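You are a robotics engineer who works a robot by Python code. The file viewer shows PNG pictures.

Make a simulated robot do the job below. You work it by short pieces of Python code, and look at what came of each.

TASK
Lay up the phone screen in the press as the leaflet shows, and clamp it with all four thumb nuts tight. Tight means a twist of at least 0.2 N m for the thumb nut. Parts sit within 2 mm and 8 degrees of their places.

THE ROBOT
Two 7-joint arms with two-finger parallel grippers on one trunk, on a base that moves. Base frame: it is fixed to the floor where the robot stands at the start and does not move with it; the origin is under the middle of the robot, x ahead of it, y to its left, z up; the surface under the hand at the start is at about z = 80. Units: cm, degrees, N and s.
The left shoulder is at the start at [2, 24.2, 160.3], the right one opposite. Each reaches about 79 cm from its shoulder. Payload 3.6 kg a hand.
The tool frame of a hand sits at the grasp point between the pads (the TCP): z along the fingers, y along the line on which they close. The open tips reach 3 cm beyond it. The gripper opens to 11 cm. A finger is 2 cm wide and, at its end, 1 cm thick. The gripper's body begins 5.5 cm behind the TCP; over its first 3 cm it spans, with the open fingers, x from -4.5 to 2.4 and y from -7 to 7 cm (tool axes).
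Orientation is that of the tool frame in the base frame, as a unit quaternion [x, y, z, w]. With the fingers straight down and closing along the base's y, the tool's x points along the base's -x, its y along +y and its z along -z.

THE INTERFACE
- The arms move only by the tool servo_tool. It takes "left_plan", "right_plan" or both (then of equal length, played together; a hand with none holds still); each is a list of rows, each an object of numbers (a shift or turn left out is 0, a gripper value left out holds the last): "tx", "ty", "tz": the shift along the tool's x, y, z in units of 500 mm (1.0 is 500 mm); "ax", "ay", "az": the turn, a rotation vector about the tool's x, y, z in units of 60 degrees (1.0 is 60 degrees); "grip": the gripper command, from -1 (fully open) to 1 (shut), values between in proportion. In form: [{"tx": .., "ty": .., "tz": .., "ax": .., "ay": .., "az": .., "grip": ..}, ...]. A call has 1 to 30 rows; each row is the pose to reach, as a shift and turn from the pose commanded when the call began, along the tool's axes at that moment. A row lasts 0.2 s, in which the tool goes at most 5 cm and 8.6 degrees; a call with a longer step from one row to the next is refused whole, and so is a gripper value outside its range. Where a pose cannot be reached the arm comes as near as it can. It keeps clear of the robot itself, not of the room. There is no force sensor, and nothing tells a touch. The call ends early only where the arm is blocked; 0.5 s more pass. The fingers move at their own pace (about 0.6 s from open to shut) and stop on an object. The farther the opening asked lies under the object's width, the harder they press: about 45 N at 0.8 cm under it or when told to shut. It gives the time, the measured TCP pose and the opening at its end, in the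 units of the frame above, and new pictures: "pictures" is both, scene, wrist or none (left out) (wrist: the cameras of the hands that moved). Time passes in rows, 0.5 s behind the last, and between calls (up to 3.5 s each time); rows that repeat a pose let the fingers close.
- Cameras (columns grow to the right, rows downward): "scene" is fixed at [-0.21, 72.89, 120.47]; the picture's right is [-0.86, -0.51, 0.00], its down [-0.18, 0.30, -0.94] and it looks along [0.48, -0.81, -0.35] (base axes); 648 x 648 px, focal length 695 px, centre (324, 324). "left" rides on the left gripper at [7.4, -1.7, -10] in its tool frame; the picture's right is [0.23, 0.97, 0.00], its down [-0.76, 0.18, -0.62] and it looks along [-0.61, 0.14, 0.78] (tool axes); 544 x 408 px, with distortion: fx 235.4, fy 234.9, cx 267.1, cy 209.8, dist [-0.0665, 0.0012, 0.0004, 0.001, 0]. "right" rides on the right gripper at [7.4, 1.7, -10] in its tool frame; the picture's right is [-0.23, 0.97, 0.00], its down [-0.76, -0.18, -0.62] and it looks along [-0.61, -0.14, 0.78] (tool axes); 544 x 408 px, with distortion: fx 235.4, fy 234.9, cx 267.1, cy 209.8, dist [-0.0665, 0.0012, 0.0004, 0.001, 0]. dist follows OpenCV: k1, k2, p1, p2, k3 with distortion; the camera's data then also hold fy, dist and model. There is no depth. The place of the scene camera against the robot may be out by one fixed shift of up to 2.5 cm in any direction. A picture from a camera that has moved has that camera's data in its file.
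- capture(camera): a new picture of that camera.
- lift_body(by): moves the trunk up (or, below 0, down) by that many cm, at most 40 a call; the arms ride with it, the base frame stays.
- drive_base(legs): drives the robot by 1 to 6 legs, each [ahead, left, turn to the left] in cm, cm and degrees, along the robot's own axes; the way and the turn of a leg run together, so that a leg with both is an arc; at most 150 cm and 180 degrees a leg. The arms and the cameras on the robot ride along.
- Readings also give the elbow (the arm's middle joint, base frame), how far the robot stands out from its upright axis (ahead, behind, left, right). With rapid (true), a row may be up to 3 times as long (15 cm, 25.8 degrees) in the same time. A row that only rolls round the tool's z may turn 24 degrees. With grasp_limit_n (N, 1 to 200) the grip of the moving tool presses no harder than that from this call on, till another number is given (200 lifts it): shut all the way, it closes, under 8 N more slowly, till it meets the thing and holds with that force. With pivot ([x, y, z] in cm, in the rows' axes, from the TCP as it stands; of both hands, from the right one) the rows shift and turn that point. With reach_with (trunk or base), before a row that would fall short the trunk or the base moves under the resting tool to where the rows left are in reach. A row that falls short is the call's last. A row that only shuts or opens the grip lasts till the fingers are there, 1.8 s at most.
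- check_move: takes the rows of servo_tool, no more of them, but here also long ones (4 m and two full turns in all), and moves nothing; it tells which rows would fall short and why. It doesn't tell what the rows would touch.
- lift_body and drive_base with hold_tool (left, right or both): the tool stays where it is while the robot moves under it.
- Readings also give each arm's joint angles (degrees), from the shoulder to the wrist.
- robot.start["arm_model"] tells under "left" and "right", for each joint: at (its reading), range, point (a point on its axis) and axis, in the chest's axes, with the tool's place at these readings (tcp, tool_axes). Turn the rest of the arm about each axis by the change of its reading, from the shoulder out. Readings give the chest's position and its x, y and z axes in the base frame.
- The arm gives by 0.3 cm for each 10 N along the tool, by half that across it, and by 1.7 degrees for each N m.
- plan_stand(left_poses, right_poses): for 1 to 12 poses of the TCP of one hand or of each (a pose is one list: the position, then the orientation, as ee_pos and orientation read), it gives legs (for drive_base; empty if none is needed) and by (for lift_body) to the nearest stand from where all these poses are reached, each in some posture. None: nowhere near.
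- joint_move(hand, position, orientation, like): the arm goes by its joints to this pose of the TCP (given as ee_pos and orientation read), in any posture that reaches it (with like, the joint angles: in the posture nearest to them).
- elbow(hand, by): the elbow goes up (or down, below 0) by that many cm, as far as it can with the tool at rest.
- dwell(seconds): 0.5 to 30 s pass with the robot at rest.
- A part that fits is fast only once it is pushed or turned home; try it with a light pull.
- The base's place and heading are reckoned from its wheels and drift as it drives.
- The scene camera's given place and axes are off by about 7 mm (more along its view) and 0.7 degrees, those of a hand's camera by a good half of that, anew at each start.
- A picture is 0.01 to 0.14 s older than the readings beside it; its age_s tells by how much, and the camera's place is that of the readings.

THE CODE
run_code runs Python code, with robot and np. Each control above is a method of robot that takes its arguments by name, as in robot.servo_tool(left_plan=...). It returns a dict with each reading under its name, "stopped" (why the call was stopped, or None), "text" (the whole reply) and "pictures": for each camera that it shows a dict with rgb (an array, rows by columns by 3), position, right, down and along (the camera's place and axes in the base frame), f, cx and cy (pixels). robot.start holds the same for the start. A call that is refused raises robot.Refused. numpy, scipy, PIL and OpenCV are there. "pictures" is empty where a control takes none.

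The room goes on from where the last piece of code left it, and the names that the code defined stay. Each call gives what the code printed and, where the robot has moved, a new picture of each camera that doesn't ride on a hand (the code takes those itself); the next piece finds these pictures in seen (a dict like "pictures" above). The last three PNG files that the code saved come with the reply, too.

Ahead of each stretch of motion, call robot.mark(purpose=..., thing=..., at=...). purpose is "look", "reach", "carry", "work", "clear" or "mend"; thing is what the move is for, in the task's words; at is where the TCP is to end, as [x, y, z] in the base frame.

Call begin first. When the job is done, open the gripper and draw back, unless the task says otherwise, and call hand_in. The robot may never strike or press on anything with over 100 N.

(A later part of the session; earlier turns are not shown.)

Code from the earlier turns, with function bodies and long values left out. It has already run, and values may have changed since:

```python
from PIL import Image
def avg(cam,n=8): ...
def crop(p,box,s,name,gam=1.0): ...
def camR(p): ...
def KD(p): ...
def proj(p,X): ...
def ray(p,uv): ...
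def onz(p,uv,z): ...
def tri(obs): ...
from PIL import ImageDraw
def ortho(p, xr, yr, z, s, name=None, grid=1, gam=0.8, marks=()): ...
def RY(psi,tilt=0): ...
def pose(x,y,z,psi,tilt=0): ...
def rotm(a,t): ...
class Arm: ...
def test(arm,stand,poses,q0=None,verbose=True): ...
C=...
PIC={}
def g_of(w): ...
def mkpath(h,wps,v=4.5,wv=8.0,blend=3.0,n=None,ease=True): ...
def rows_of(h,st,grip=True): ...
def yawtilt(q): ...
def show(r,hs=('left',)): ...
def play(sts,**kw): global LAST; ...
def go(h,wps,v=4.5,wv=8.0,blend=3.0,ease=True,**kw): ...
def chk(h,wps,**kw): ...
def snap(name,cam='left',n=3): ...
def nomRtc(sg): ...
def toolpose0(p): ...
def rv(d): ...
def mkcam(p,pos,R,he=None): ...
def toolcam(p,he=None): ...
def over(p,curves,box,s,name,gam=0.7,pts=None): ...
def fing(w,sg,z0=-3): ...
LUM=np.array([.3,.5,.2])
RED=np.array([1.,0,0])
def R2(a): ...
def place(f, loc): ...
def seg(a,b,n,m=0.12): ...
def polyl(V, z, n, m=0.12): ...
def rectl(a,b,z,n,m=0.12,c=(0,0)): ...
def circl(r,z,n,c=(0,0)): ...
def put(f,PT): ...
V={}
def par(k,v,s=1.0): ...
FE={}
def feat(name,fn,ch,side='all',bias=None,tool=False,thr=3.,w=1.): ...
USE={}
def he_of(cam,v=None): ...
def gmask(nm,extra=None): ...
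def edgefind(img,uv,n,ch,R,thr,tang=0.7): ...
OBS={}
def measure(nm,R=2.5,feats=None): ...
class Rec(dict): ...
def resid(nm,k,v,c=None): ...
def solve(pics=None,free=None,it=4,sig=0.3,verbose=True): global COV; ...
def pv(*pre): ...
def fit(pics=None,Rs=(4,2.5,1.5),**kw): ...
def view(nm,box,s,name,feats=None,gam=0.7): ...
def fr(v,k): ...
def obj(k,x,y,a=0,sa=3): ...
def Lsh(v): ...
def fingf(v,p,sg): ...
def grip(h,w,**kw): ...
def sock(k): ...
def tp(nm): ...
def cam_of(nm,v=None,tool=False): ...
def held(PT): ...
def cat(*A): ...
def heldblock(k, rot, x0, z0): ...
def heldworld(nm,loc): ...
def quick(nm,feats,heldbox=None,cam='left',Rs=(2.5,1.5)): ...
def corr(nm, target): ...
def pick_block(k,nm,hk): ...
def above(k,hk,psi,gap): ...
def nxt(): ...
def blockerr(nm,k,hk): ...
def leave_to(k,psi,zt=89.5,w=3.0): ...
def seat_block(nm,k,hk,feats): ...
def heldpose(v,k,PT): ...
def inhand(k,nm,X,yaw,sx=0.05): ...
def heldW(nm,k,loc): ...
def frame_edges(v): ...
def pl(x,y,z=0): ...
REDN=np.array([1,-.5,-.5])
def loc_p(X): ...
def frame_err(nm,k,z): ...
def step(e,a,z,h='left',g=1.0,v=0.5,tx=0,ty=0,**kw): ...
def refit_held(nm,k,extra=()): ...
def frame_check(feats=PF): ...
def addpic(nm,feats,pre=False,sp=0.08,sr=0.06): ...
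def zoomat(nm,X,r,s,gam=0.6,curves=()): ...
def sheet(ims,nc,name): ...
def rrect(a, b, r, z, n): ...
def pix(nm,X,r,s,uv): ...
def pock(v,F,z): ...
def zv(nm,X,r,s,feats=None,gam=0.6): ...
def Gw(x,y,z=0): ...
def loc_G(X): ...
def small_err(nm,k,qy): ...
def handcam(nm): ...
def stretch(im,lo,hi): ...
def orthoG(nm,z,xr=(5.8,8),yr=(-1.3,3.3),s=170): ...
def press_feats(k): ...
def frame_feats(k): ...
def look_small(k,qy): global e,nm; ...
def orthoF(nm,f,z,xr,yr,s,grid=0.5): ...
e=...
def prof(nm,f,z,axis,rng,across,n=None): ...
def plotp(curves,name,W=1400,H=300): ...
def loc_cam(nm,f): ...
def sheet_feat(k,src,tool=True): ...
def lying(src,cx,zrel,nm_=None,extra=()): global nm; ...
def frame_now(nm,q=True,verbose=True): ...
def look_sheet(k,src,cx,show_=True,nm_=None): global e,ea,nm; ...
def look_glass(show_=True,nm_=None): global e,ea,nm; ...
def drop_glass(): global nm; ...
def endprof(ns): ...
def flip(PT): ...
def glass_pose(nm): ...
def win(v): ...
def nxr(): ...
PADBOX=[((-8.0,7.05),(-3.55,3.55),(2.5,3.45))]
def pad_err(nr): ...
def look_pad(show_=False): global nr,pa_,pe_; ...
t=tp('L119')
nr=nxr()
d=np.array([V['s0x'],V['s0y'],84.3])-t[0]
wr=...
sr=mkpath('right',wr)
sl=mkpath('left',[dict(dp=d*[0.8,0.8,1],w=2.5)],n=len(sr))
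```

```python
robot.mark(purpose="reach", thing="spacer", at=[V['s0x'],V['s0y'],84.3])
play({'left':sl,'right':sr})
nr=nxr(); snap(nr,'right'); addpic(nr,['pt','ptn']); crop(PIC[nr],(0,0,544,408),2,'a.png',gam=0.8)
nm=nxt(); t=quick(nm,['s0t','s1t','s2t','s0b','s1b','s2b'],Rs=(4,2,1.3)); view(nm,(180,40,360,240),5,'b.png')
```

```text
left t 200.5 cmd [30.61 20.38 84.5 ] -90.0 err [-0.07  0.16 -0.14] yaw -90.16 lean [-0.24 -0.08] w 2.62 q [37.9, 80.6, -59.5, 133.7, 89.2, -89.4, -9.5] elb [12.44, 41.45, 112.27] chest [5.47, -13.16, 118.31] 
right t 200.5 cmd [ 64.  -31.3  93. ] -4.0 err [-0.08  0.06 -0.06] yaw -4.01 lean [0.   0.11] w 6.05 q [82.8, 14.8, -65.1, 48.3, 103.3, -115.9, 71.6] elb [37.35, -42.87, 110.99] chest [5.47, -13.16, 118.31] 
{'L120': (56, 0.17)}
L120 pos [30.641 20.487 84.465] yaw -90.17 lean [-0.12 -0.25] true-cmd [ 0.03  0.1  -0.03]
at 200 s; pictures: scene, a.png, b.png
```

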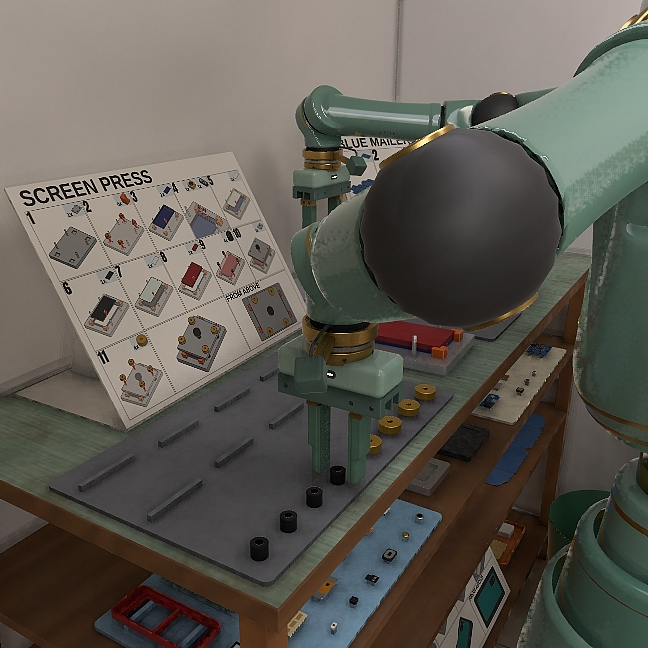

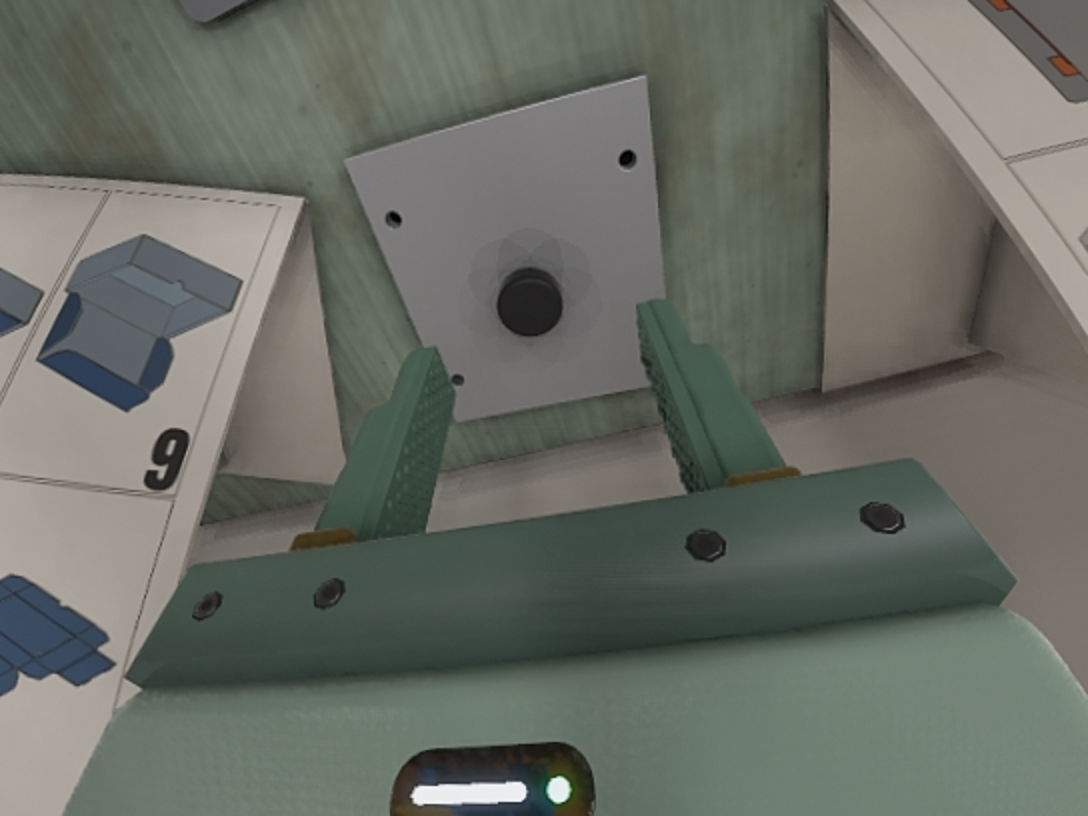

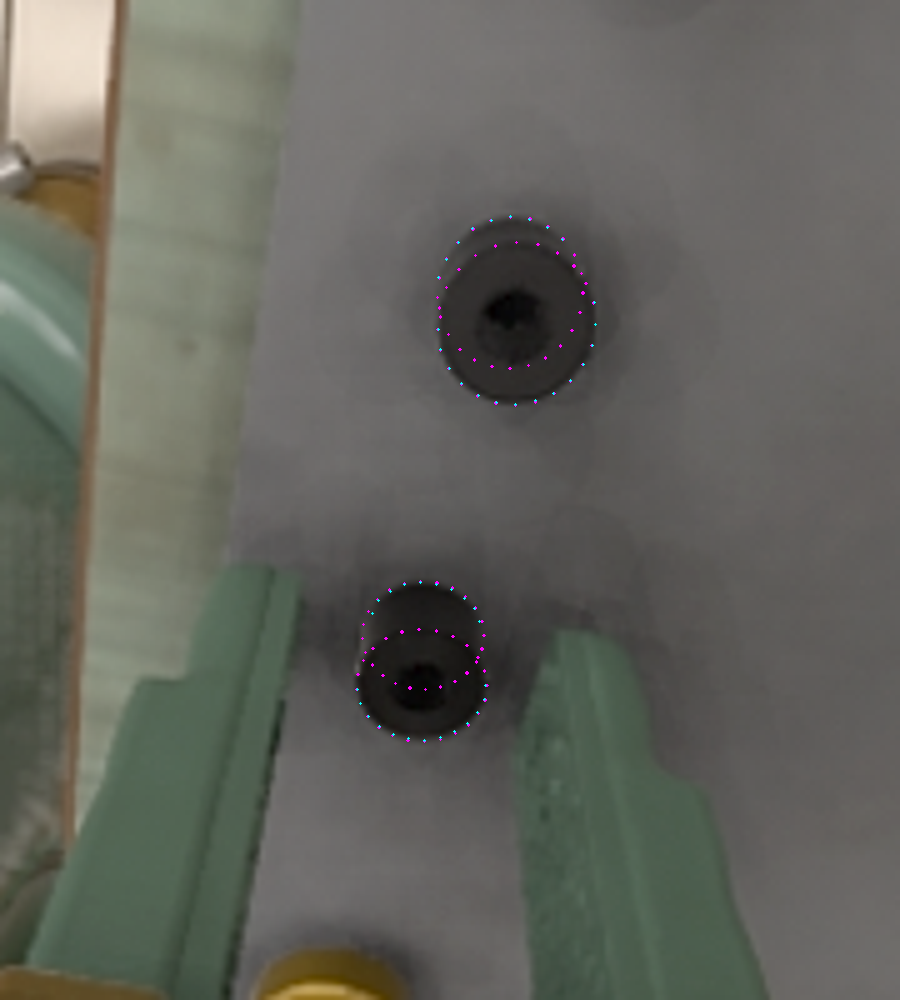

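```python
go('left',[dict(dp=[0.06,-0.07,-0.22],w=2.2)],v=0.5)
grip('left',0.0,grasp_limit_n=15)
nm=nxt(); t=quick(nm,['s1t','s2t','s1b','s2b'],Rs=(4,2,1.3))
def held_sp(k):
    feat(k+'t',lambda v,p: heldpose(v,k,circl(v['spr'],0,32)),-LUM,'far','b_s',tool=True,thr=3)
    feat(k+'b',lambda v,p: heldpose(v,k,circl(v['spr'],v['spz0']-v['spz'],32)),-LUM,'near','b_s',tool=True,thr=3)
def mk_held_sp(k,nm,z):
    for s,v_,sg in zip('xyzrpa',[0,-0.015,z,0,0.0,0],[0.15,0.03,0.08,0.2,0.5,0]): par(k+s,v_,sg)
    held_sp(k); USE[nm]+=[k+'t',k+'b']; fit([nm],Rs=(3,2,1.3),free=lambda u:u in [k+s for s in 'xyzrp']); print({s:round(float(V[k+s]),3) for s in 'xyzrp'})
mk_held_sp('hs0',nm,V['spz']-t[0][2]); view(nm,(200,110,330,230),7,'b.png')
ST={'fl':(4.5,5.3),'fr':(4.5,-5.3),'nl':(-4.5,5.3),'nr':(-4.5,-5.3)}
def studcrop(nm,k,s=9,hw=17):
    c=cam_of(nm); b=pl(*ST[k]); tip=b+[0,0,V.get('stz',84.75)-V['pz']]; uv=proj(c,(b+tip)/2); box=(int(uv[0]-hw*1.4),int(uv[1]-hw),int(uv[0]-hw*1.4)+int(2.8*hw),int(uv[1]-hw)+2*hw)
    a=np.clip(PIC[nm]['f32'],0,255); I=Image.fromarray(stretch(a,40,200)).crop(box); I=I.resize((I.width*s,I.height*s),Image.BICUBIC); d=ImageDraw.Draw(I)
    for z,r in ((b,0.25),(tip,0.2)):
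        for u,v in (proj(c,circl(r,z[2],12,c=z[:2])[0])-np.array(box[:2])+0.5)*s: d.ellipse([u-1.2,v-1.2,u+1.2,v+1.2],fill=(255,0,255))
    d.text((2,2),nm+' '+k,fill=(255,255,0)); return np.array(I)
L_=[('L95','fl'),('L113','fl'),('L108','fl'),('L95','fr'),('L113','fr'),('L108','fr'),('R206','nl'),('R204','nl'),('L108','nl'),('R206','nr'),('R201','nr'),('R201','fr')]
sheet([studcrop(*a) for a in L_],3,'a.png')
```

```text
left t 201.0 cmd [30.67 20.31 84.28] -90.0 err [-0.09  0.14 -0.12] yaw -90.16 lean [-0.16 -0.16] w 2.35 q [37.7, 80.3, -59.6, 133.4, 88.8, -89.2, -9.6] elb [12.84, 41.14, 112.15] chest [5.47, -13.16, 118.31] 
left t 202.3 cmd [30.67 20.31 84.28] -90.0 err [-0.07  0.09 -0.13] yaw -90.16 lean [0. 0.] w 1.54 q [37.7, 80.2, -59.7, 133.6, 88.4, -89.4, -9.2] elb [12.34, 40.93, 111.96] chest [5.46, -13.16, 118.31] 
{'L121': (31, 0.13)}
L121 pos [30.677 20.381 84.203] yaw -90.17 lean [ 0.06 -0.07] true-cmd [ 0.    0.07 -0.08]
{'L121': (50, 0.16)}
{'x': -0.008, 'y': -0.014, 'z': -2.503, 'r': -0.002, 'p': 0.002}
at 202 s; pictures: scene, b.png, a.png
```

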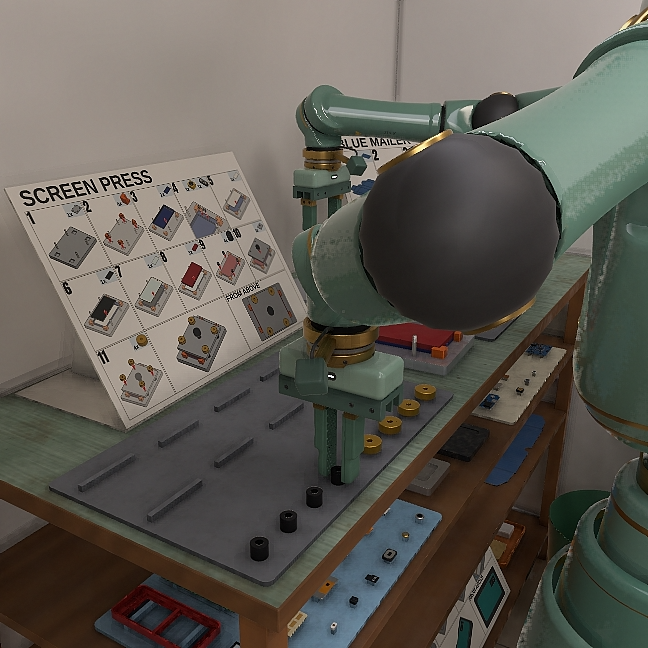

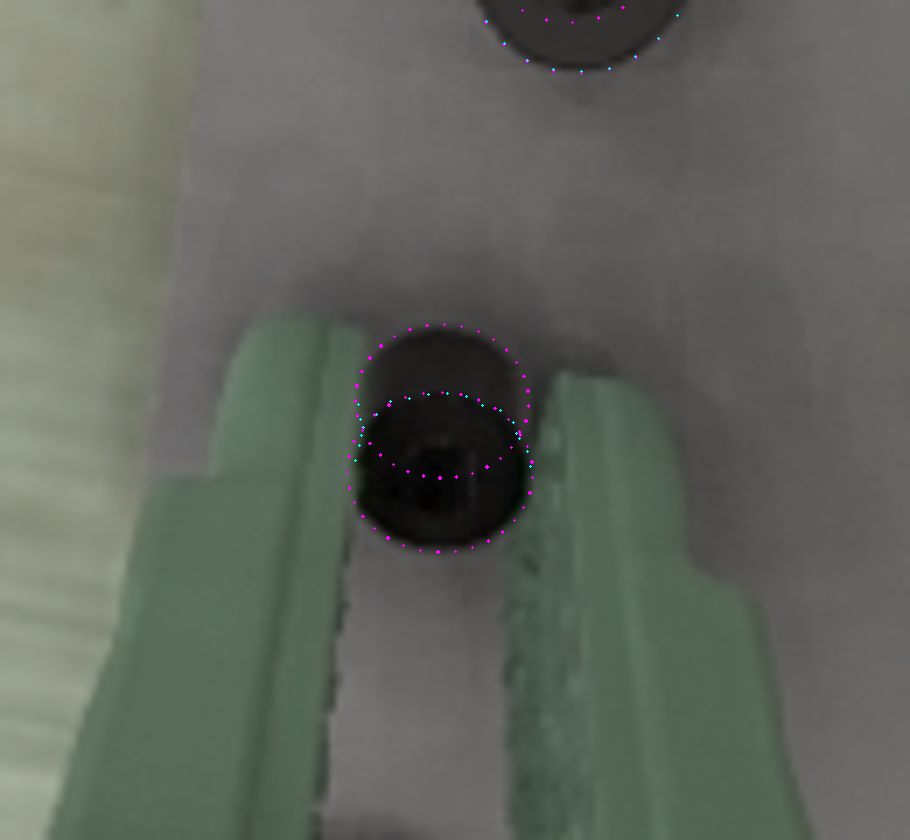

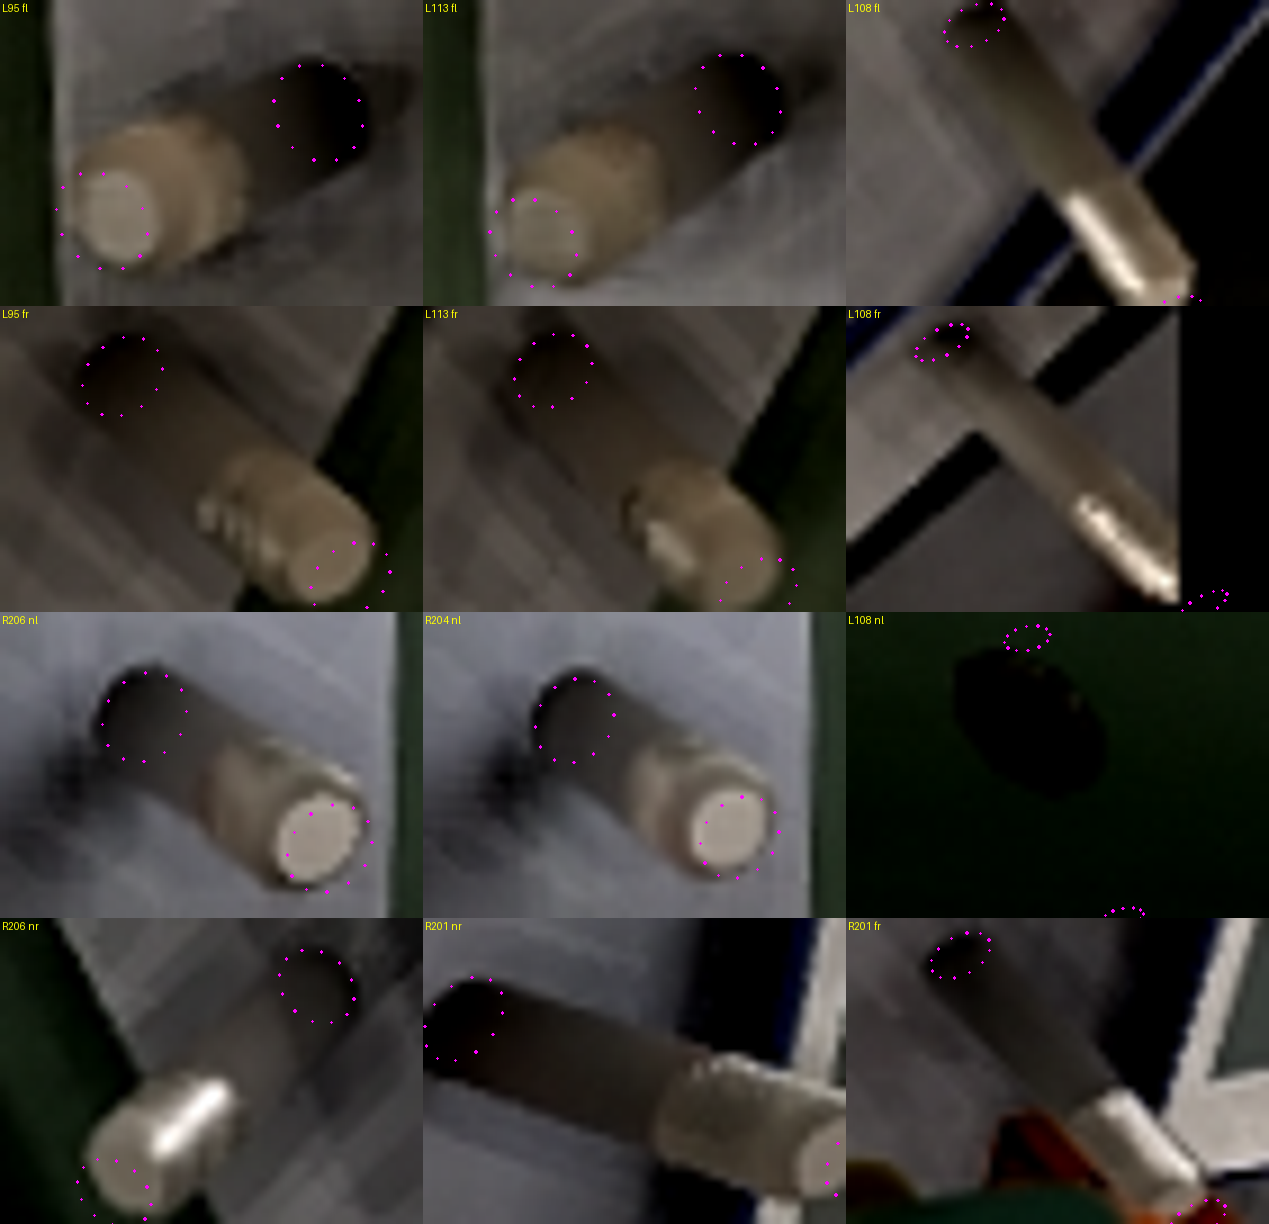

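```python
def held_sp(k):
    feat(k+'t',lambda v,p: heldpose(v,k,circl(v['spr'],0,32)),-LUM,'near','b_s',tool=True,thr=3)
    feat(k+'b',lambda v,p: heldpose(v,k,circl(v['spr'],v['spz0']-v['spz'],32)),-LUM,'far','b_s',tool=True,thr=3)
USE[nm]=[u for u in USE[nm] if not u.startswith('hs0')]; mk_held_sp('hs0',nm,-2.47); view(nm,(200,110,330,230),7,'b.png')
par('stz',84.6,0.3); par('str',0.195,0.03); par('stx',4.5,0.1); par('sty',5.3,0.1); par('stcx',0,0.05); par('stcy',0,0.05); par('stR',0.3,0.03)
def stud_c(v,k): return (np.sign(ST[k][0])*v['stx']+v['stcx'],np.sign(ST[k][1])*v['sty']+v['stcy'])
for k in ST:
    feat('T'+k,lambda v,p,k=k: put(fr(v,'p'),circl(v['str'],v['stz'],16,c=stud_c(v,k))),LUM,'all',None,thr=2.5)
    feat('B'+k,lambda v,p,k=k: put(fr(v,'p'),circl(v['stR'],v['pz'],16,c=stud_c(v,k))),-LUM,'near',None,thr=2.5)
SP={'L95':['Tfl','Bfl'],'L102':['Tfl','Bfl'],'L106':['Tfl','Bfl'],'L107':['Tfl','Bfl'],'L113':['Tfl','Bfl'],'L111':['Tfl','Bfl'],'R204':['Tnl','Bnl'],'R205':['Tnl','Bnl'],'R206':['Tnl','Bnl'],'R207':['Tnl','Bnl'],'R201':['Tnr','Bnr'],'R202':['Tnr','Bnr']}
for n,f_ in SP.items(): USE[n]=[u for u in USE[n] if u not in f_]+f_
fit(list(SP),Rs=(2.5,1.5,1.2),free=lambda u:u in('stz','str','stx','sty','stcx','stcy','stR'))
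print({k:(round(float(V[k]),3),round(float(COV[k]),3)) for k in('stz','str','stx','sty','stcx','stcy','stR')})
def studcrop(nm,k,s=9,hw=17,lo=40,hi=200):
    c=cam_of(nm); b=pl(*stud_c(V,k)); tip=b+[0,0,V['stz']-V['pz']]; uv=proj(c,b*0.35+tip*0.65); box=(int(uv[0]-hw*1.4),int(uv[1]-hw),int(uv[0]-hw*1.4)+int(2.8*hw),int(uv[1]-hw)+2*hw)
    a=np.clip(PIC[nm]['f32'],0,255); I=Image.fromarray(stretch(a,lo,hi)).crop(box); I=I.resize((I.width*s,I.height*s),Image.BICUBIC); d=ImageDraw.Draw(I)
    for z,r in ((b,V['stR']),(tip,V['str'])):
        for u,v in (proj(c,circl(r,z[2],12,c=z[:2])[0])-np.array(box[:2])+0.5)*s: d.ellipse([u-1.2,v-1.2,u+1.2,v+1.2],fill=(255,0,255))
    d.text((2,2),nm+' '+k,fill=(255,255,0)); return np.array(I)
L_[8]=('R206','fr')
sheet([studcrop(*a) for a in L_],3,'a.png')
```

```text
{'L121': (63, 0.15)}
{'x': 0.033, 'y': -0.006, 'z': -2.551, 'r': -0.015, 'p': -0.165}
{'L95': (155, 0.16), 'L102': (276, 0.23), 'L106': (267, 0.2), 'L107': (295, 0.19), 'L113': (330, 0.15), 'L111': (250, 0.17), 'R204': (162, 0.14), 'R205': (159, 0.13), 'R206': (162, 0.16), 'R207': (102, 0.21), 'R201': (113, 0.33), 'R202': (113, 0.27)}
{'stz': (84.557, 0.013), 'str': (0.189, 0.002), 'stx': (4.491, 0.004), 'sty': (5.305, 0.004), 'stcx': (0.003, 0.002), 'stcy': (-0.007, 0.008), 'stR': (0.288, 0.005)}
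at 202 s; pictures: b.png, a.png
```

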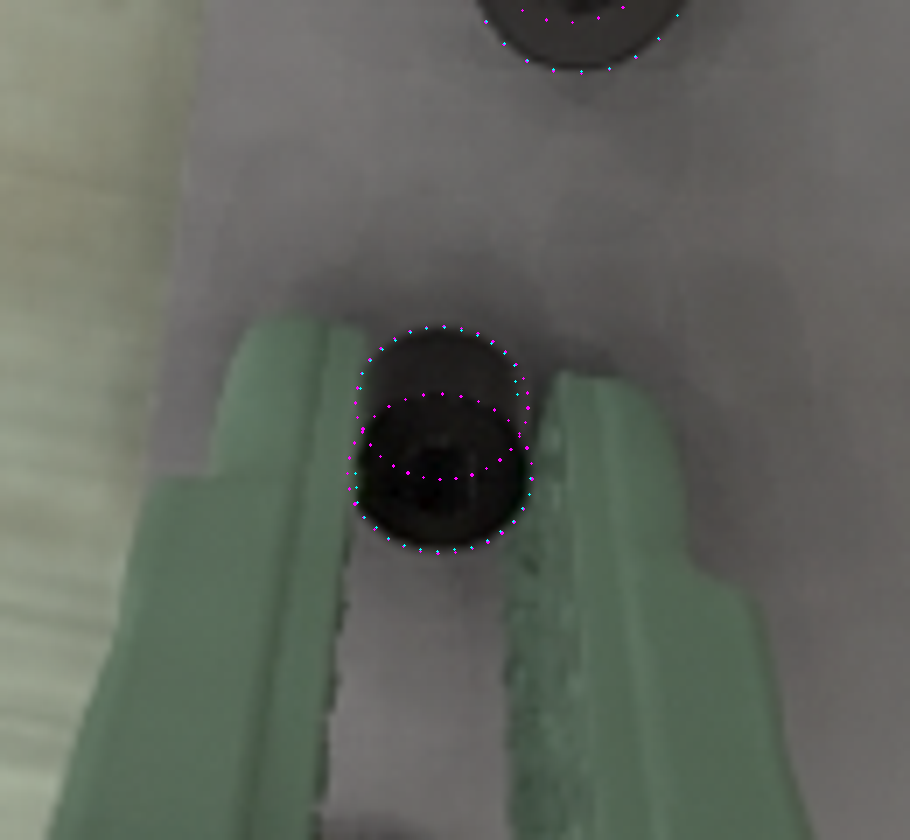

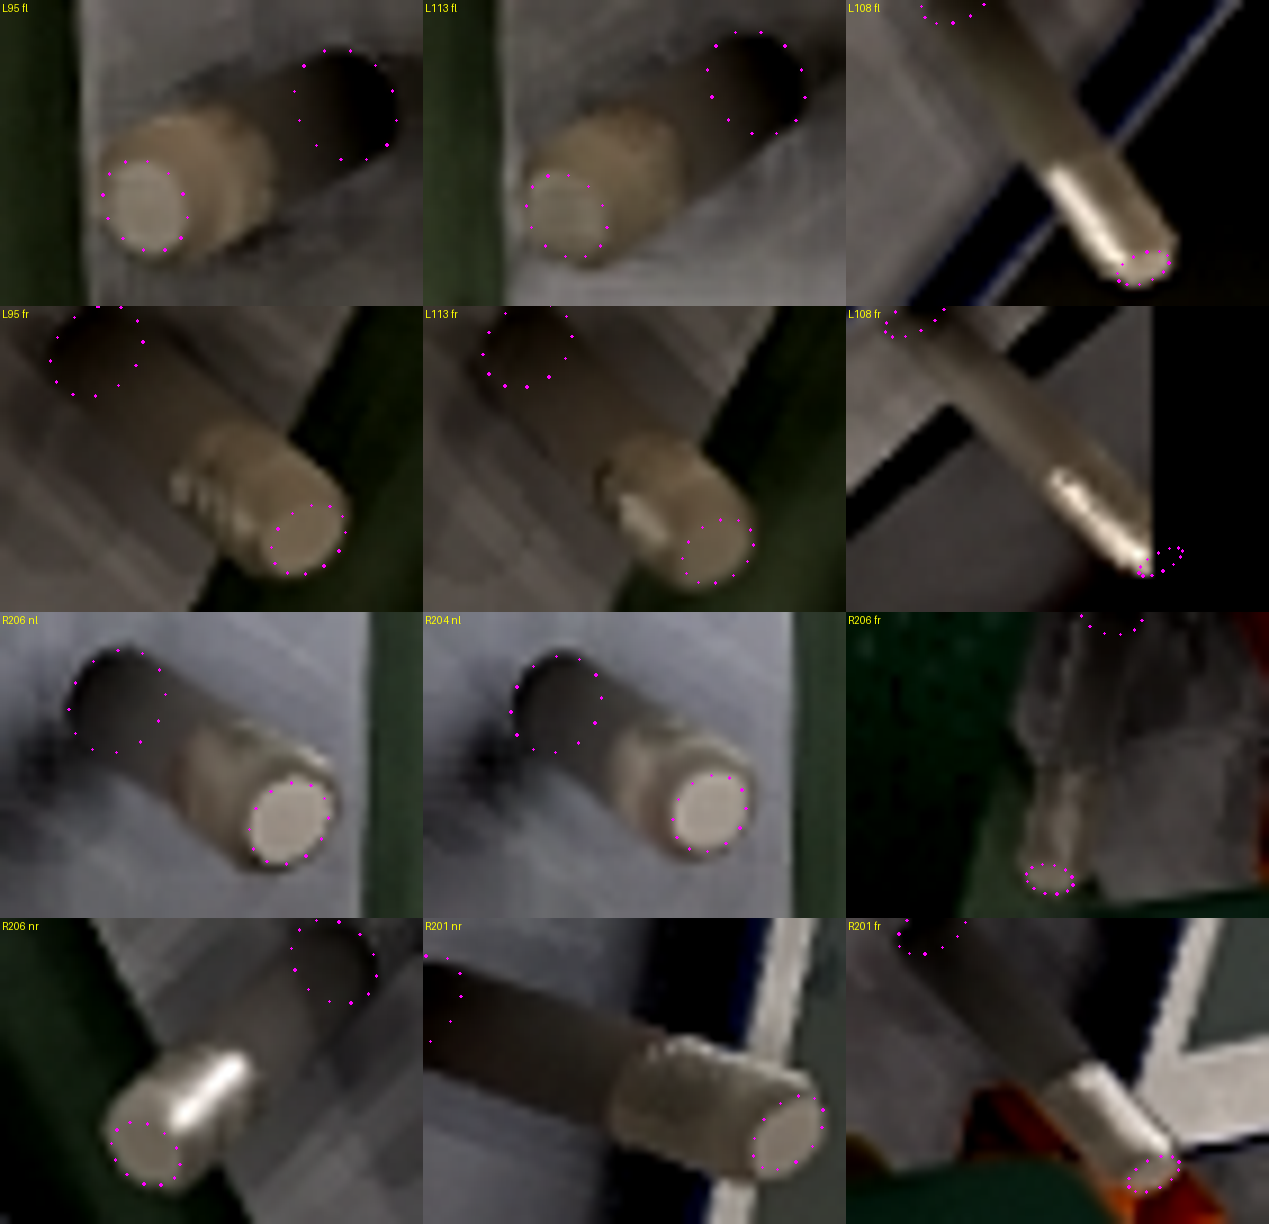

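```python
par('hs0z',-2.49,0.03); fit([nm],Rs=(2,1.3),free=lambda u:u in ['hs0'+s for s in 'xyzrp']); print({s:round(float(V['hs0'+s]),3) for s in 'xyzrp'})
q=pl(0.044,0.07); par('Qx',q[0],0.1); par('Qy',q[1],0.1); par('Qa',V['pa'],0.3); par('Qz',82.97,0.08); par('Qh',0.9,0.05)
feat('Qt',lambda v,p: put(fr(v,'Q'),rectl(v['hPl'],v['hPw'],v['Qz'],[14,32,14,32],.12)),REDN,'far','b_P',thr=3)
feat('Qb',lambda v,p: put(fr(v,'Q'),rectl(v['hPl'],v['hPw'],v['Qz']-v['Qh'],[14,32,14,32],.15)),REDN,'near','b_P',thr=3)
feat('Qn',lambda v,p: put(fr(v,'Q'),seg([-v['hPl']/2,v['hPw']/2-1,v['Qz']],[-v['hPl']/2,-v['hPw']/2+1,v['Qz']],12,.02)),REDN,'all','b_P',thr=3)
USE['R207']+=['Qt','Qn']; fit(['R207'],Rs=(2.5,1.3),free=lambda u:u in('Qx','Qy','Qa','Qz')); print('pad',loc_p([V['Qx'],V['Qy'],V['Qz']]).round(3),round(V['Qa']-V['pa'],2))
def studW(k): return pl(*stud_c(V,k),V['stz']-V['pz'])
PSI=V['pa']-90
def carry_sp(hk,k,bias=(0,0,0)):
    S=studW(k); off=R2(PSI)@np.array([V[hk+'x'],V[hk+'y']]); T=np.r_[S[:2]-off,S[2]+0.25+1.28-V[hk+'z']]+np.array(bias)
    robot.mark(purpose="carry", thing="spacer", at=[T[0],T[1],85.5])
    p=C['left']['p']; u=(T-p)*[1,1,0]; u/=np.linalg.norm(u)
    go('left',[dict(dp=[0,0,1.8],v=2.0,blend=0.8),dict(p=np.r_[(p+u*4)[:2],90.6],blend=3),dict(p=np.r_[(T-u*1.5)[:2],90.6],psi=PSI,blend=1.5),dict(p=T+[0,0,0.8],v=1.5,blend=0.4),dict(p=T,v=0.6)])
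PF=['pt','ptn','Qt','knl','knr','kfl2','kfr']
def look_sp(hk,k,show_=True,nm_=None,extra=()):
    global nm,e
    z=-V[hk+'z']; hb=[((-0.8,0.8),(-0.8,0.8),(z,z+1.3))]; fs=PF+list(extra)
    if nm_ is None: nm=nxt(); quick(nm,fs,heldbox=hb,Rs=(5,3,1.5))
    else: nm=nm_; USE[nm]=fs; fit([nm],Rs=(3,1.5),free=lambda u:u.startswith(nm+'_'))
    USE[nm]+=[hk+'t',hk+'b']; fit([nm],Rs=(2,1.3),free=lambda u:u in [hk+s for s in 'xyzrp'])
    b=heldW(nm,hk,[0,0,-1.28])[0]; e=b-studW(k)
    print(nm,'bottom off stud tip',e.round(3),'in hand',[round(float(V[hk+s]),3) for s in 'xyzrp'],'pose sd',[round(float(COVP[i]),3) for i in range(3)] if 'COVP' in globals() else '')
    if show_: view(nm,(0,0,544,300),2.4,'a.png',feats=USE[nm]+['T'+k,'B'+k])
    return e
carry_sp('hs0','nl',bias=(0,-0.05,0.05))
look_sp('hs0','nl')
```

```text
{'L121': (63, 0.16)}
{'x': 0.009, 'y': -0.01, 'z': -2.508, 'r': -0.011, 'p': -0.217}
{'R207': (170, 0.14)}
pad [[0.035 0.057 1.405]] -0.0
left t 205.0 cmd [ 36.54 -10.8   88.65] -86.6 err [-0.22 -0.11  0.16] yaw -86.92 lean [-0.08 -0.08] w 1.54 q [68.0, 17.6, -78.7, 114.0, 109.2, -128.0, 49.5] elb [33.98, 17.52, 103.1] chest [5.48, -13.18, 118.3] 
{'L122': (169, 0.38)}
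L122 pos [ 36.443 -10.816  88.789] yaw -86.83 lean [-0.16 -0.11] true-cmd [-0.1  -0.02  0.14]
{'L122': (201, 0.36)}
L122 bottom off stud tip [-0.107 -0.091  0.444] in hand [0.017, -0.008, -2.508, -0.01, -0.23] pose sd
at 205 s; pictures: scene, a.png
```

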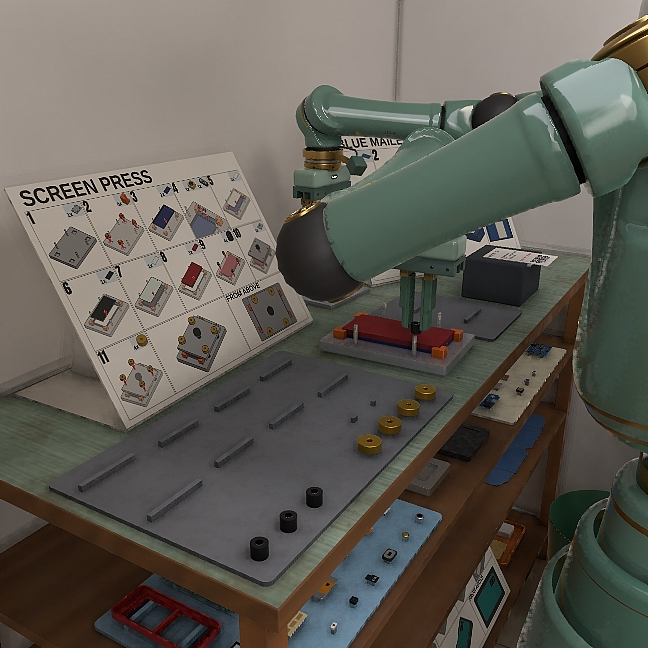

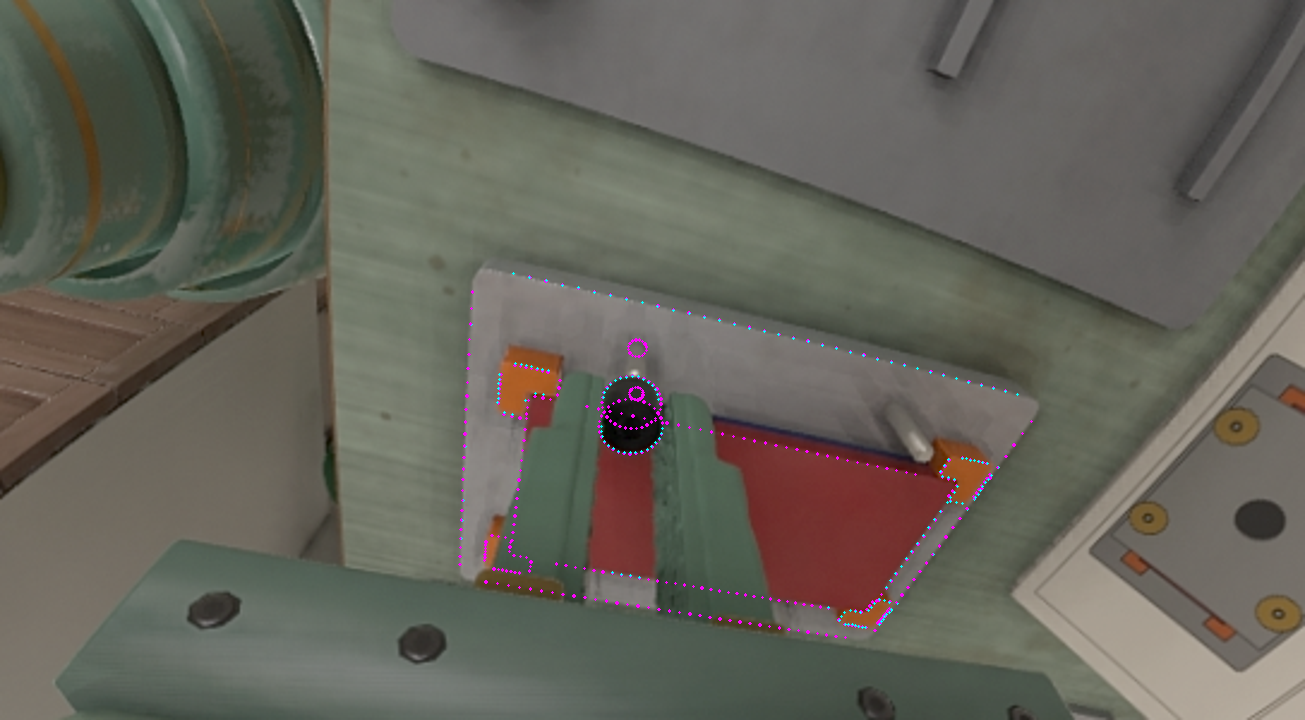

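```python
def rs(n): print(n,{u:(len(OBS[n][u][0]),round(float(np.median(resid(n,u,V,cam_of(n,tool=FE[u]['tool'])))),2),round(float(np.std(resid(n,u,V,cam_of(n,tool=FE[u]['tool'])))),2)) for u in USE[n] if u in OBS[n]})
rs('L122')
for k in ['knl','knr','kfl2','kfr']:
    feat(k+'o',lambda v,p,k=k: put(fr(v,k),polyl(Lsh(v),v['kz'],[0,0,0,7,7,0],.18)),RED,'far','b_k')
try:
    print(FE['knlo']['fn'](V,None)[0].shape)
except Exception as ex: print(ex)
PF=['pt','ptn','Qt','Qb','knlo','knro','kfl2o','kfro']
USE['L122']=PF+['Tfl']; USE['R207']=['pt','ptn','knl','knr','Qt','Qn','Tnl','Bnl']
fit(['L122','R207'],Rs=(2.5,1.3),free=lambda u:u in('Qx','Qy','Qa','Qz','Qh') or u.split('_')[0] in('L122','R207')); print('pad',loc_p([V['Qx'],V['Qy'],V['Qz']]).round(3),round(V['Qa']-V['pa'],2),V['Qh'])
rs('L122'); rs('R207')
look_sp('hs0','nl',True,'L122',extra=['Tfl']); print(tp('L122'))
```

```text
L122 {'pt': (45, 0.05, 0.25), 'ptn': (36, 0.29, 0.15), 'Qt': (17, 0.2, 0.11), 'knl': (19, -0.51, 0.79), 'kfl2': (26, -0.06, 0.46), 'kfr': (26, 0.02, 0.45), 'hs0t': (17, 0.14, 0.27), 'hs0b': (15, 0.19, 0.27)}
(14, 3)
{'L122': (156, 0.22), 'R207': (170, 0.16)}
pad [[0.032 0.053 1.378]] -0.03 0.8396815711882769
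L122 {'pt': (45, 0.15, 0.21), 'ptn': (36, 0.05, 0.18), 'Qt': (17, 0.2, 0.11), 'Qb': (19, 0.04, 0.05), 'knlo': (7, -0.5, 0.12), 'kfl2o': (7, -0.57, 0.17), 'kfro': (14, -0.14, 0.38), 'Tfl': (11, 0.03, 0.21)}
R207 {'pt': (44, 0.08, 0.19), 'knl': (9, -0.11, 0.15), 'knr': (26, 0.16, 0.27), 'Qt': (56, -0.07, 0.09), 'Qn': (12, 0.01, 0.16), 'Tnl': (16, -0.13, 0.16), 'Bnl': (7, -0.13, 0.11)}
{'L122': (157, 0.23)}
{'L122': (188, 0.23)}
L122 bottom off stud tip [-0.116 -0.071  0.41 ] in hand [0.017, -0.008, -2.508, -0.01, -0.229] pose sd 
(array([ 36.43001014, -10.79402051,  88.75572552]), np.float64(-86.89568346858935), array([-0.08652745, -0.13641985]))
at 205 s; pictures: a.png
```

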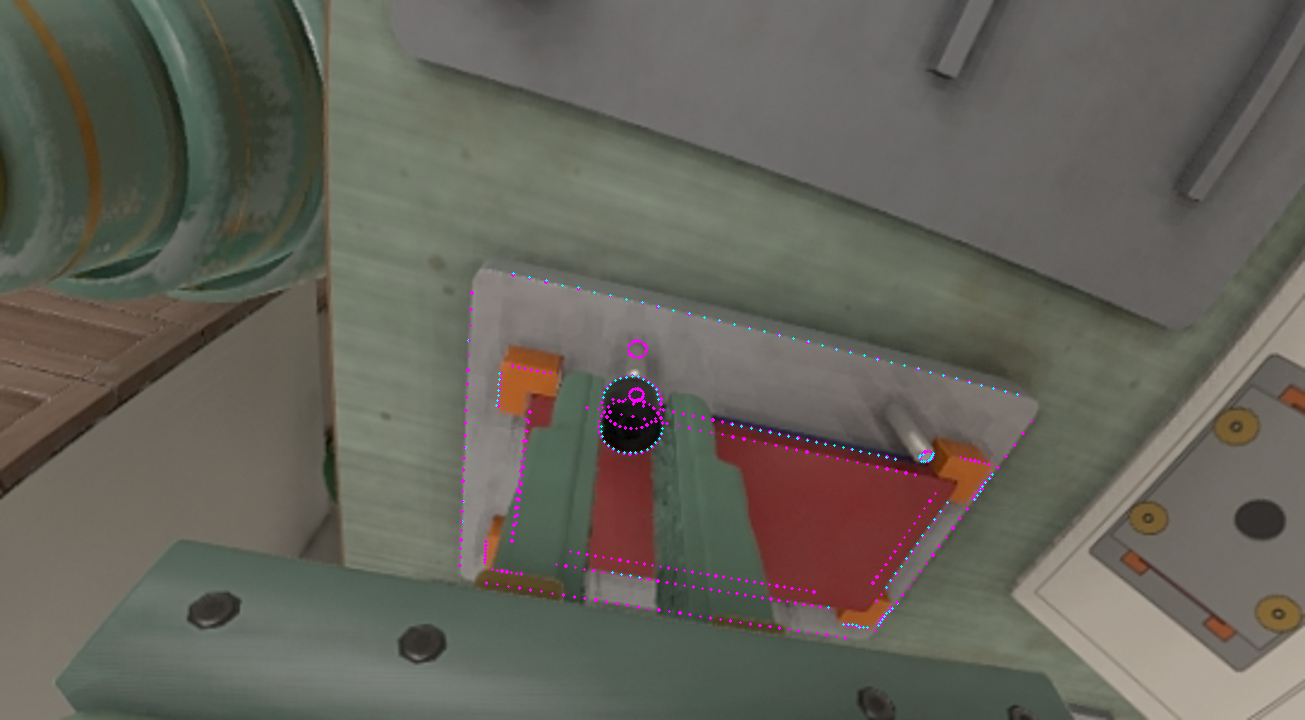

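```python
go('left',[dict(dp=[-e[0]*0.9,-e[1]*0.9,-0.25],blend=0.1),dict(dp=[0,0,-(e[2]+0.0)+0.25])],v=0.3)
look_sp('hs0','nl',False,extra=['Tfl'])
```

```text
left t 205.9 cmd [ 36.65 -10.73  88.23] -86.6 err [-0.03 -0.11 -0.02] yaw -86.92 lean [-0.08 -0.08] w 1.54 q [67.0, 17.7, -78.5, 113.3, 107.9, -127.6, 48.3] elb [33.67, 17.78, 102.55] chest [5.48, -13.18, 118.3] 
{'L123': (149, 0.21)}
L123 pos [ 36.63  -10.783  88.217] yaw -86.86 lean [-0.03 -0.16] true-cmd [-0.02 -0.05 -0.02]
{'L123': (180, 0.22)}
L123 bottom off stud tip [ 0.089 -0.065 -0.128] in hand [0.021, -0.007, -2.508, -0.017, -0.234] pose sd
at 206 s; pictures: scene
```

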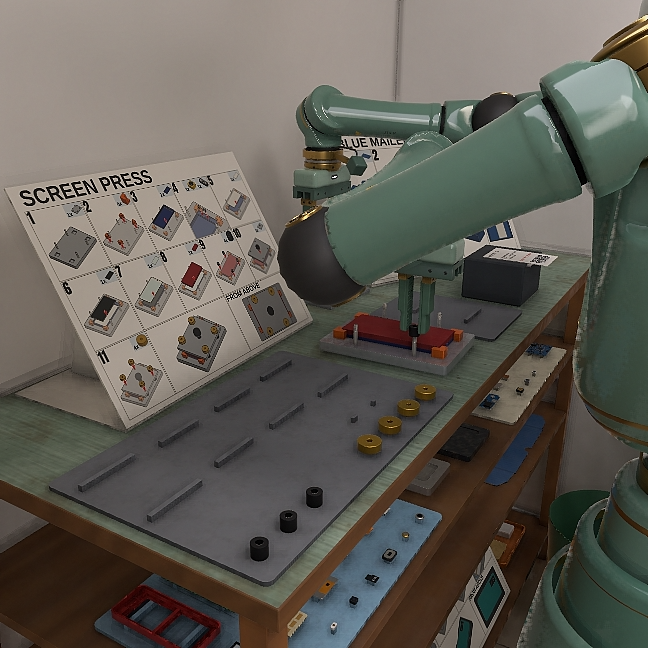

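```python
go('left',[dict(dp=[-0.05,0.05,-0.4],v=0.4,blend=0.2),dict(dp=[0,0,-2.25],v=0.9)])
look_sp('hs0','nl',True,extra=['Tfl'])
```

```text
left t 207.1 cmd [ 36.6  -10.68  85.58] -86.6 err [-0.12 -0.13  0.14] yaw -86.92 lean [-0.07 -0.25] w 1.54 q [62.2, 17.7, -77.8, 111.4, 102.3, -126.7, 44.7] elb [32.43, 17.38, 100.55] chest [5.45, -13.17, 118.37] 
{'L124': (122, 0.19)}
L124 pos [ 36.586 -10.694  85.67 ] yaw -86.93 lean [-0.13 -0.25] true-cmd [-0.01 -0.01  0.08]
{'L124': (145, 0.19)}
L124 bottom off stud tip [ 0.032  0.014 -2.668] in hand [0.026, -0.014, -2.501, -0.026, -0.178] pose sd
at 207 s; pictures: scene, a.png
```

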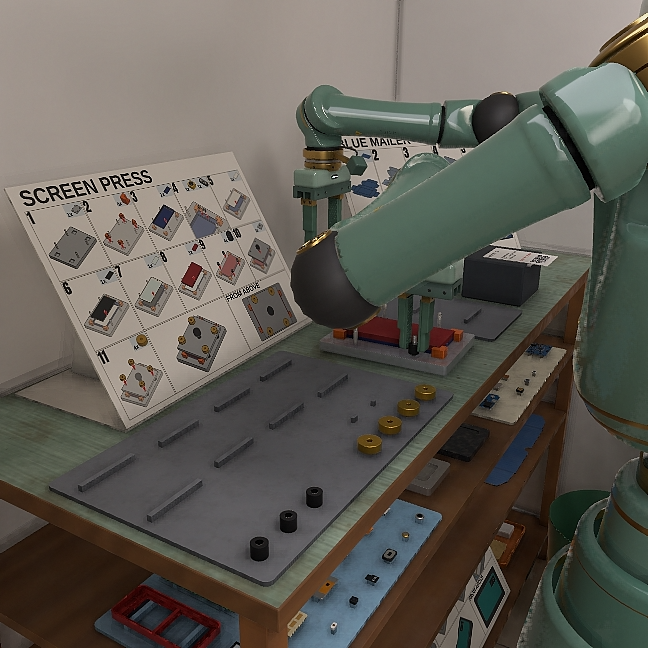

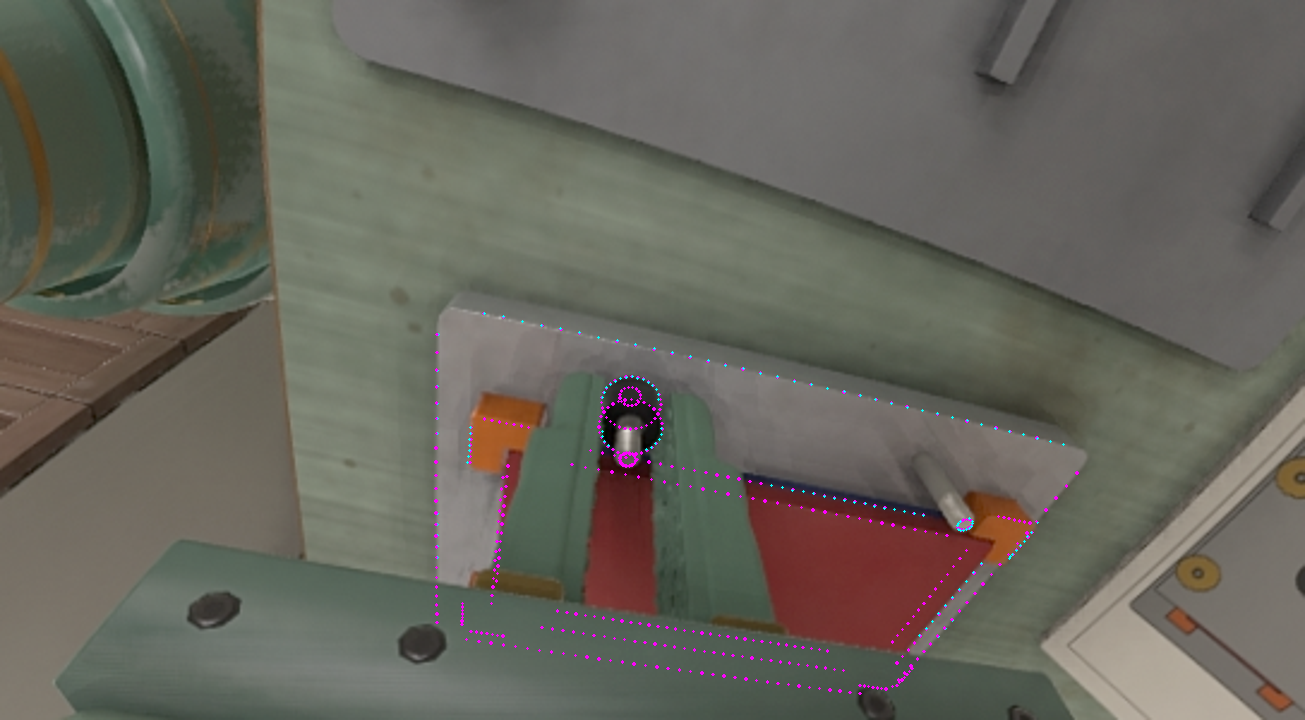

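```python
def release_and_next(target,thing,w_open=2.1,w=2.7,psi=-90,rel="spacer",ztop=89.0):
    robot.mark(purpose="clear", thing=rel, at=list(C['left']['p']+[0,0,3]))
    grip('left',w_open)
    robot.mark(purpose="reach", thing=thing, at=list(target))
    p=C['left']['p']; T=np.array(target,float); u=(T-p)*[1,1,0]; u/=np.linalg.norm(u)
    go('left',[dict(p=[p[0],p[1],ztop+0.4],v=2.0,blend=1.0),dict(p=np.r_[(p+u*5)[:2],ztop+1.0],w=w,blend=2.5),dict(p=np.r_[(T-u*2)[:2],ztop+0.5],psi=psi,blend=2.0),dict(p=T+[0,0,2.2],v=2.2,blend=1.0),dict(p=T,v=1.0)])
def pick_sp(i):
    global nm
    fs=[f's{j}{a}' for j in range(i,4) for a in 'tb']
    nm=nxt(); t=quick(nm,fs,Rs=(5,3,1.3)); d=np.array([V[f's{i}x'],V[f's{i}y'],84.2])-t[0]; print('to go',d.round(2))
    if abs(d[0])>0.3 or abs(d[1])>0.25 or abs(d[2])>0.2: return False
    grip('left',0.0,grasp_limit_n=15)
    nm=nxt(); snap(nm); addpic(nm,[]); k=f'hs{i}'
    for s,v_,sg in zip('xyzrpa',[-d[1],-0.01,V['spz']-t[0][2],0,0.0,0],[0.1,0.03,0.035,0.2,0.5,0]): par(k+s,v_,sg)
    held_sp(k); USE[nm]+=[k+'t',k+'b']; fit([nm],Rs=(3,2,1.3),free=lambda u:u in [k+s for s in 'xyzrp']); print({s:round(float(V[k+s]),3) for s in 'xyzrp'})
    view(nm,(200,110,330,230),5,'b.png'); return True
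release_and_next([V['s1x'],V['s1y']-0.05,84.27],"spacer")
pick_sp(1)
```

```text
left t 207.8 cmd [ 36.6  -10.68  85.58] -86.6 err [-0.15 -0.1   0.14] yaw -86.92 lean [-0.07 -0.25] w 2.14 q [62.2, 17.7, -77.9, 111.5, 102.3, -126.6, 44.7] elb [32.42, 17.76, 100.53] chest [5.46, -13.18, 118.36] 
left t 211.1 cmd [30.73 24.74 84.27] -90.0 err [ 0.13 -0.03  0.02] yaw -90.0 lean [-0.08 -0.08] w 2.76 q [35.1, 86.9, -57.9, 129.4, 89.7, -80.6, -20.8] elb [10.77, 41.83, 115.09] chest [5.45, -13.16, 118.33] 
{'L125': (55, 0.14)}
L125 pos [30.89  24.83  84.284] yaw -90.04 lean [ 0.04 -0.07] true-cmd [0.16 0.09 0.01]
to go [-0.16 -0.04 -0.08]
left t 212.6 cmd [30.73 24.74 84.27] -90.0 err [ 0.17 -0.07 -0.01] yaw -90.0 lean [-0.16  0.  ] w 1.54 q [35.1, 86.7, -57.9, 129.3, 89.8, -80.9, -20.8] elb [10.86, 41.66, 115.09] chest [5.46, -13.16, 118.33] 
{'L126': (32, 0.16)}
{'x': 0.055, 'y': 0.004, 'z': -2.561, 'r': -0.025, 'p': -0.114}
at 213 s; pictures: scene, b.png
```

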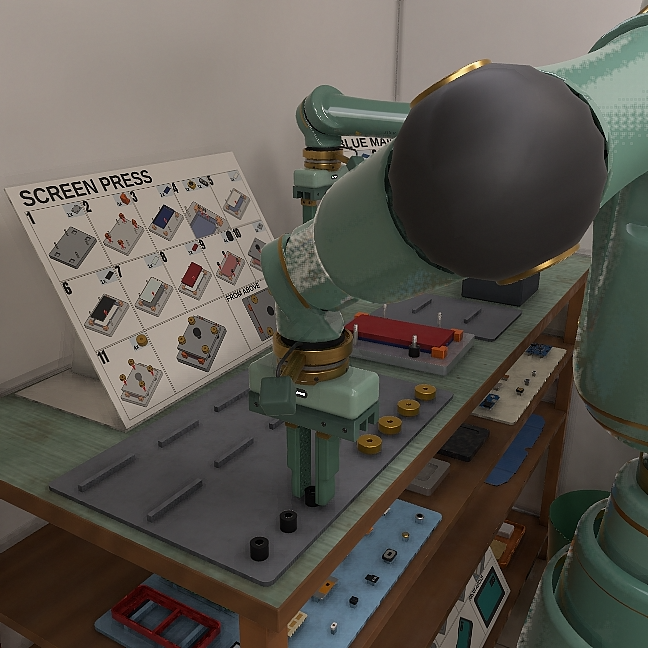

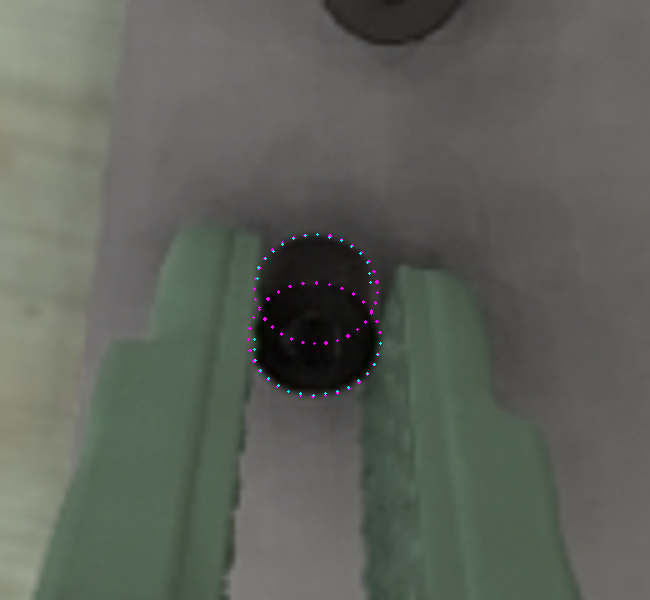

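```python
carry_sp('hs1','fl',bias=(0.03,0.02,-0.03))
look_sp('hs1','fl',True,extra=['Tnl'])
```

```text
left t 215.6 cmd [ 45.52 -10.15  88.62] -86.6 err [-0.09 -0.05  0.04] yaw -86.84 lean [-0.24 -0.09] w 1.54 q [68.4, 15.0, -71.2, 95.5, 106.5, -127.0, 31.1] elb [34.6, 16.45, 103.4] chest [5.48, -13.18, 118.3] 
{'L127': (155, 0.22)}
L127 pos [ 45.507 -10.073  88.705] yaw -86.86 lean [-0.1  -0.08] true-cmd [-0.01  0.07  0.09]
{'L127': (187, 0.21)}
L127 bottom off stud tip [0.006 0.07  0.297] in hand [0.068, -0.0, -2.571, -0.011, -0.172] pose sd
at 216 s; pictures: scene, a.png
```

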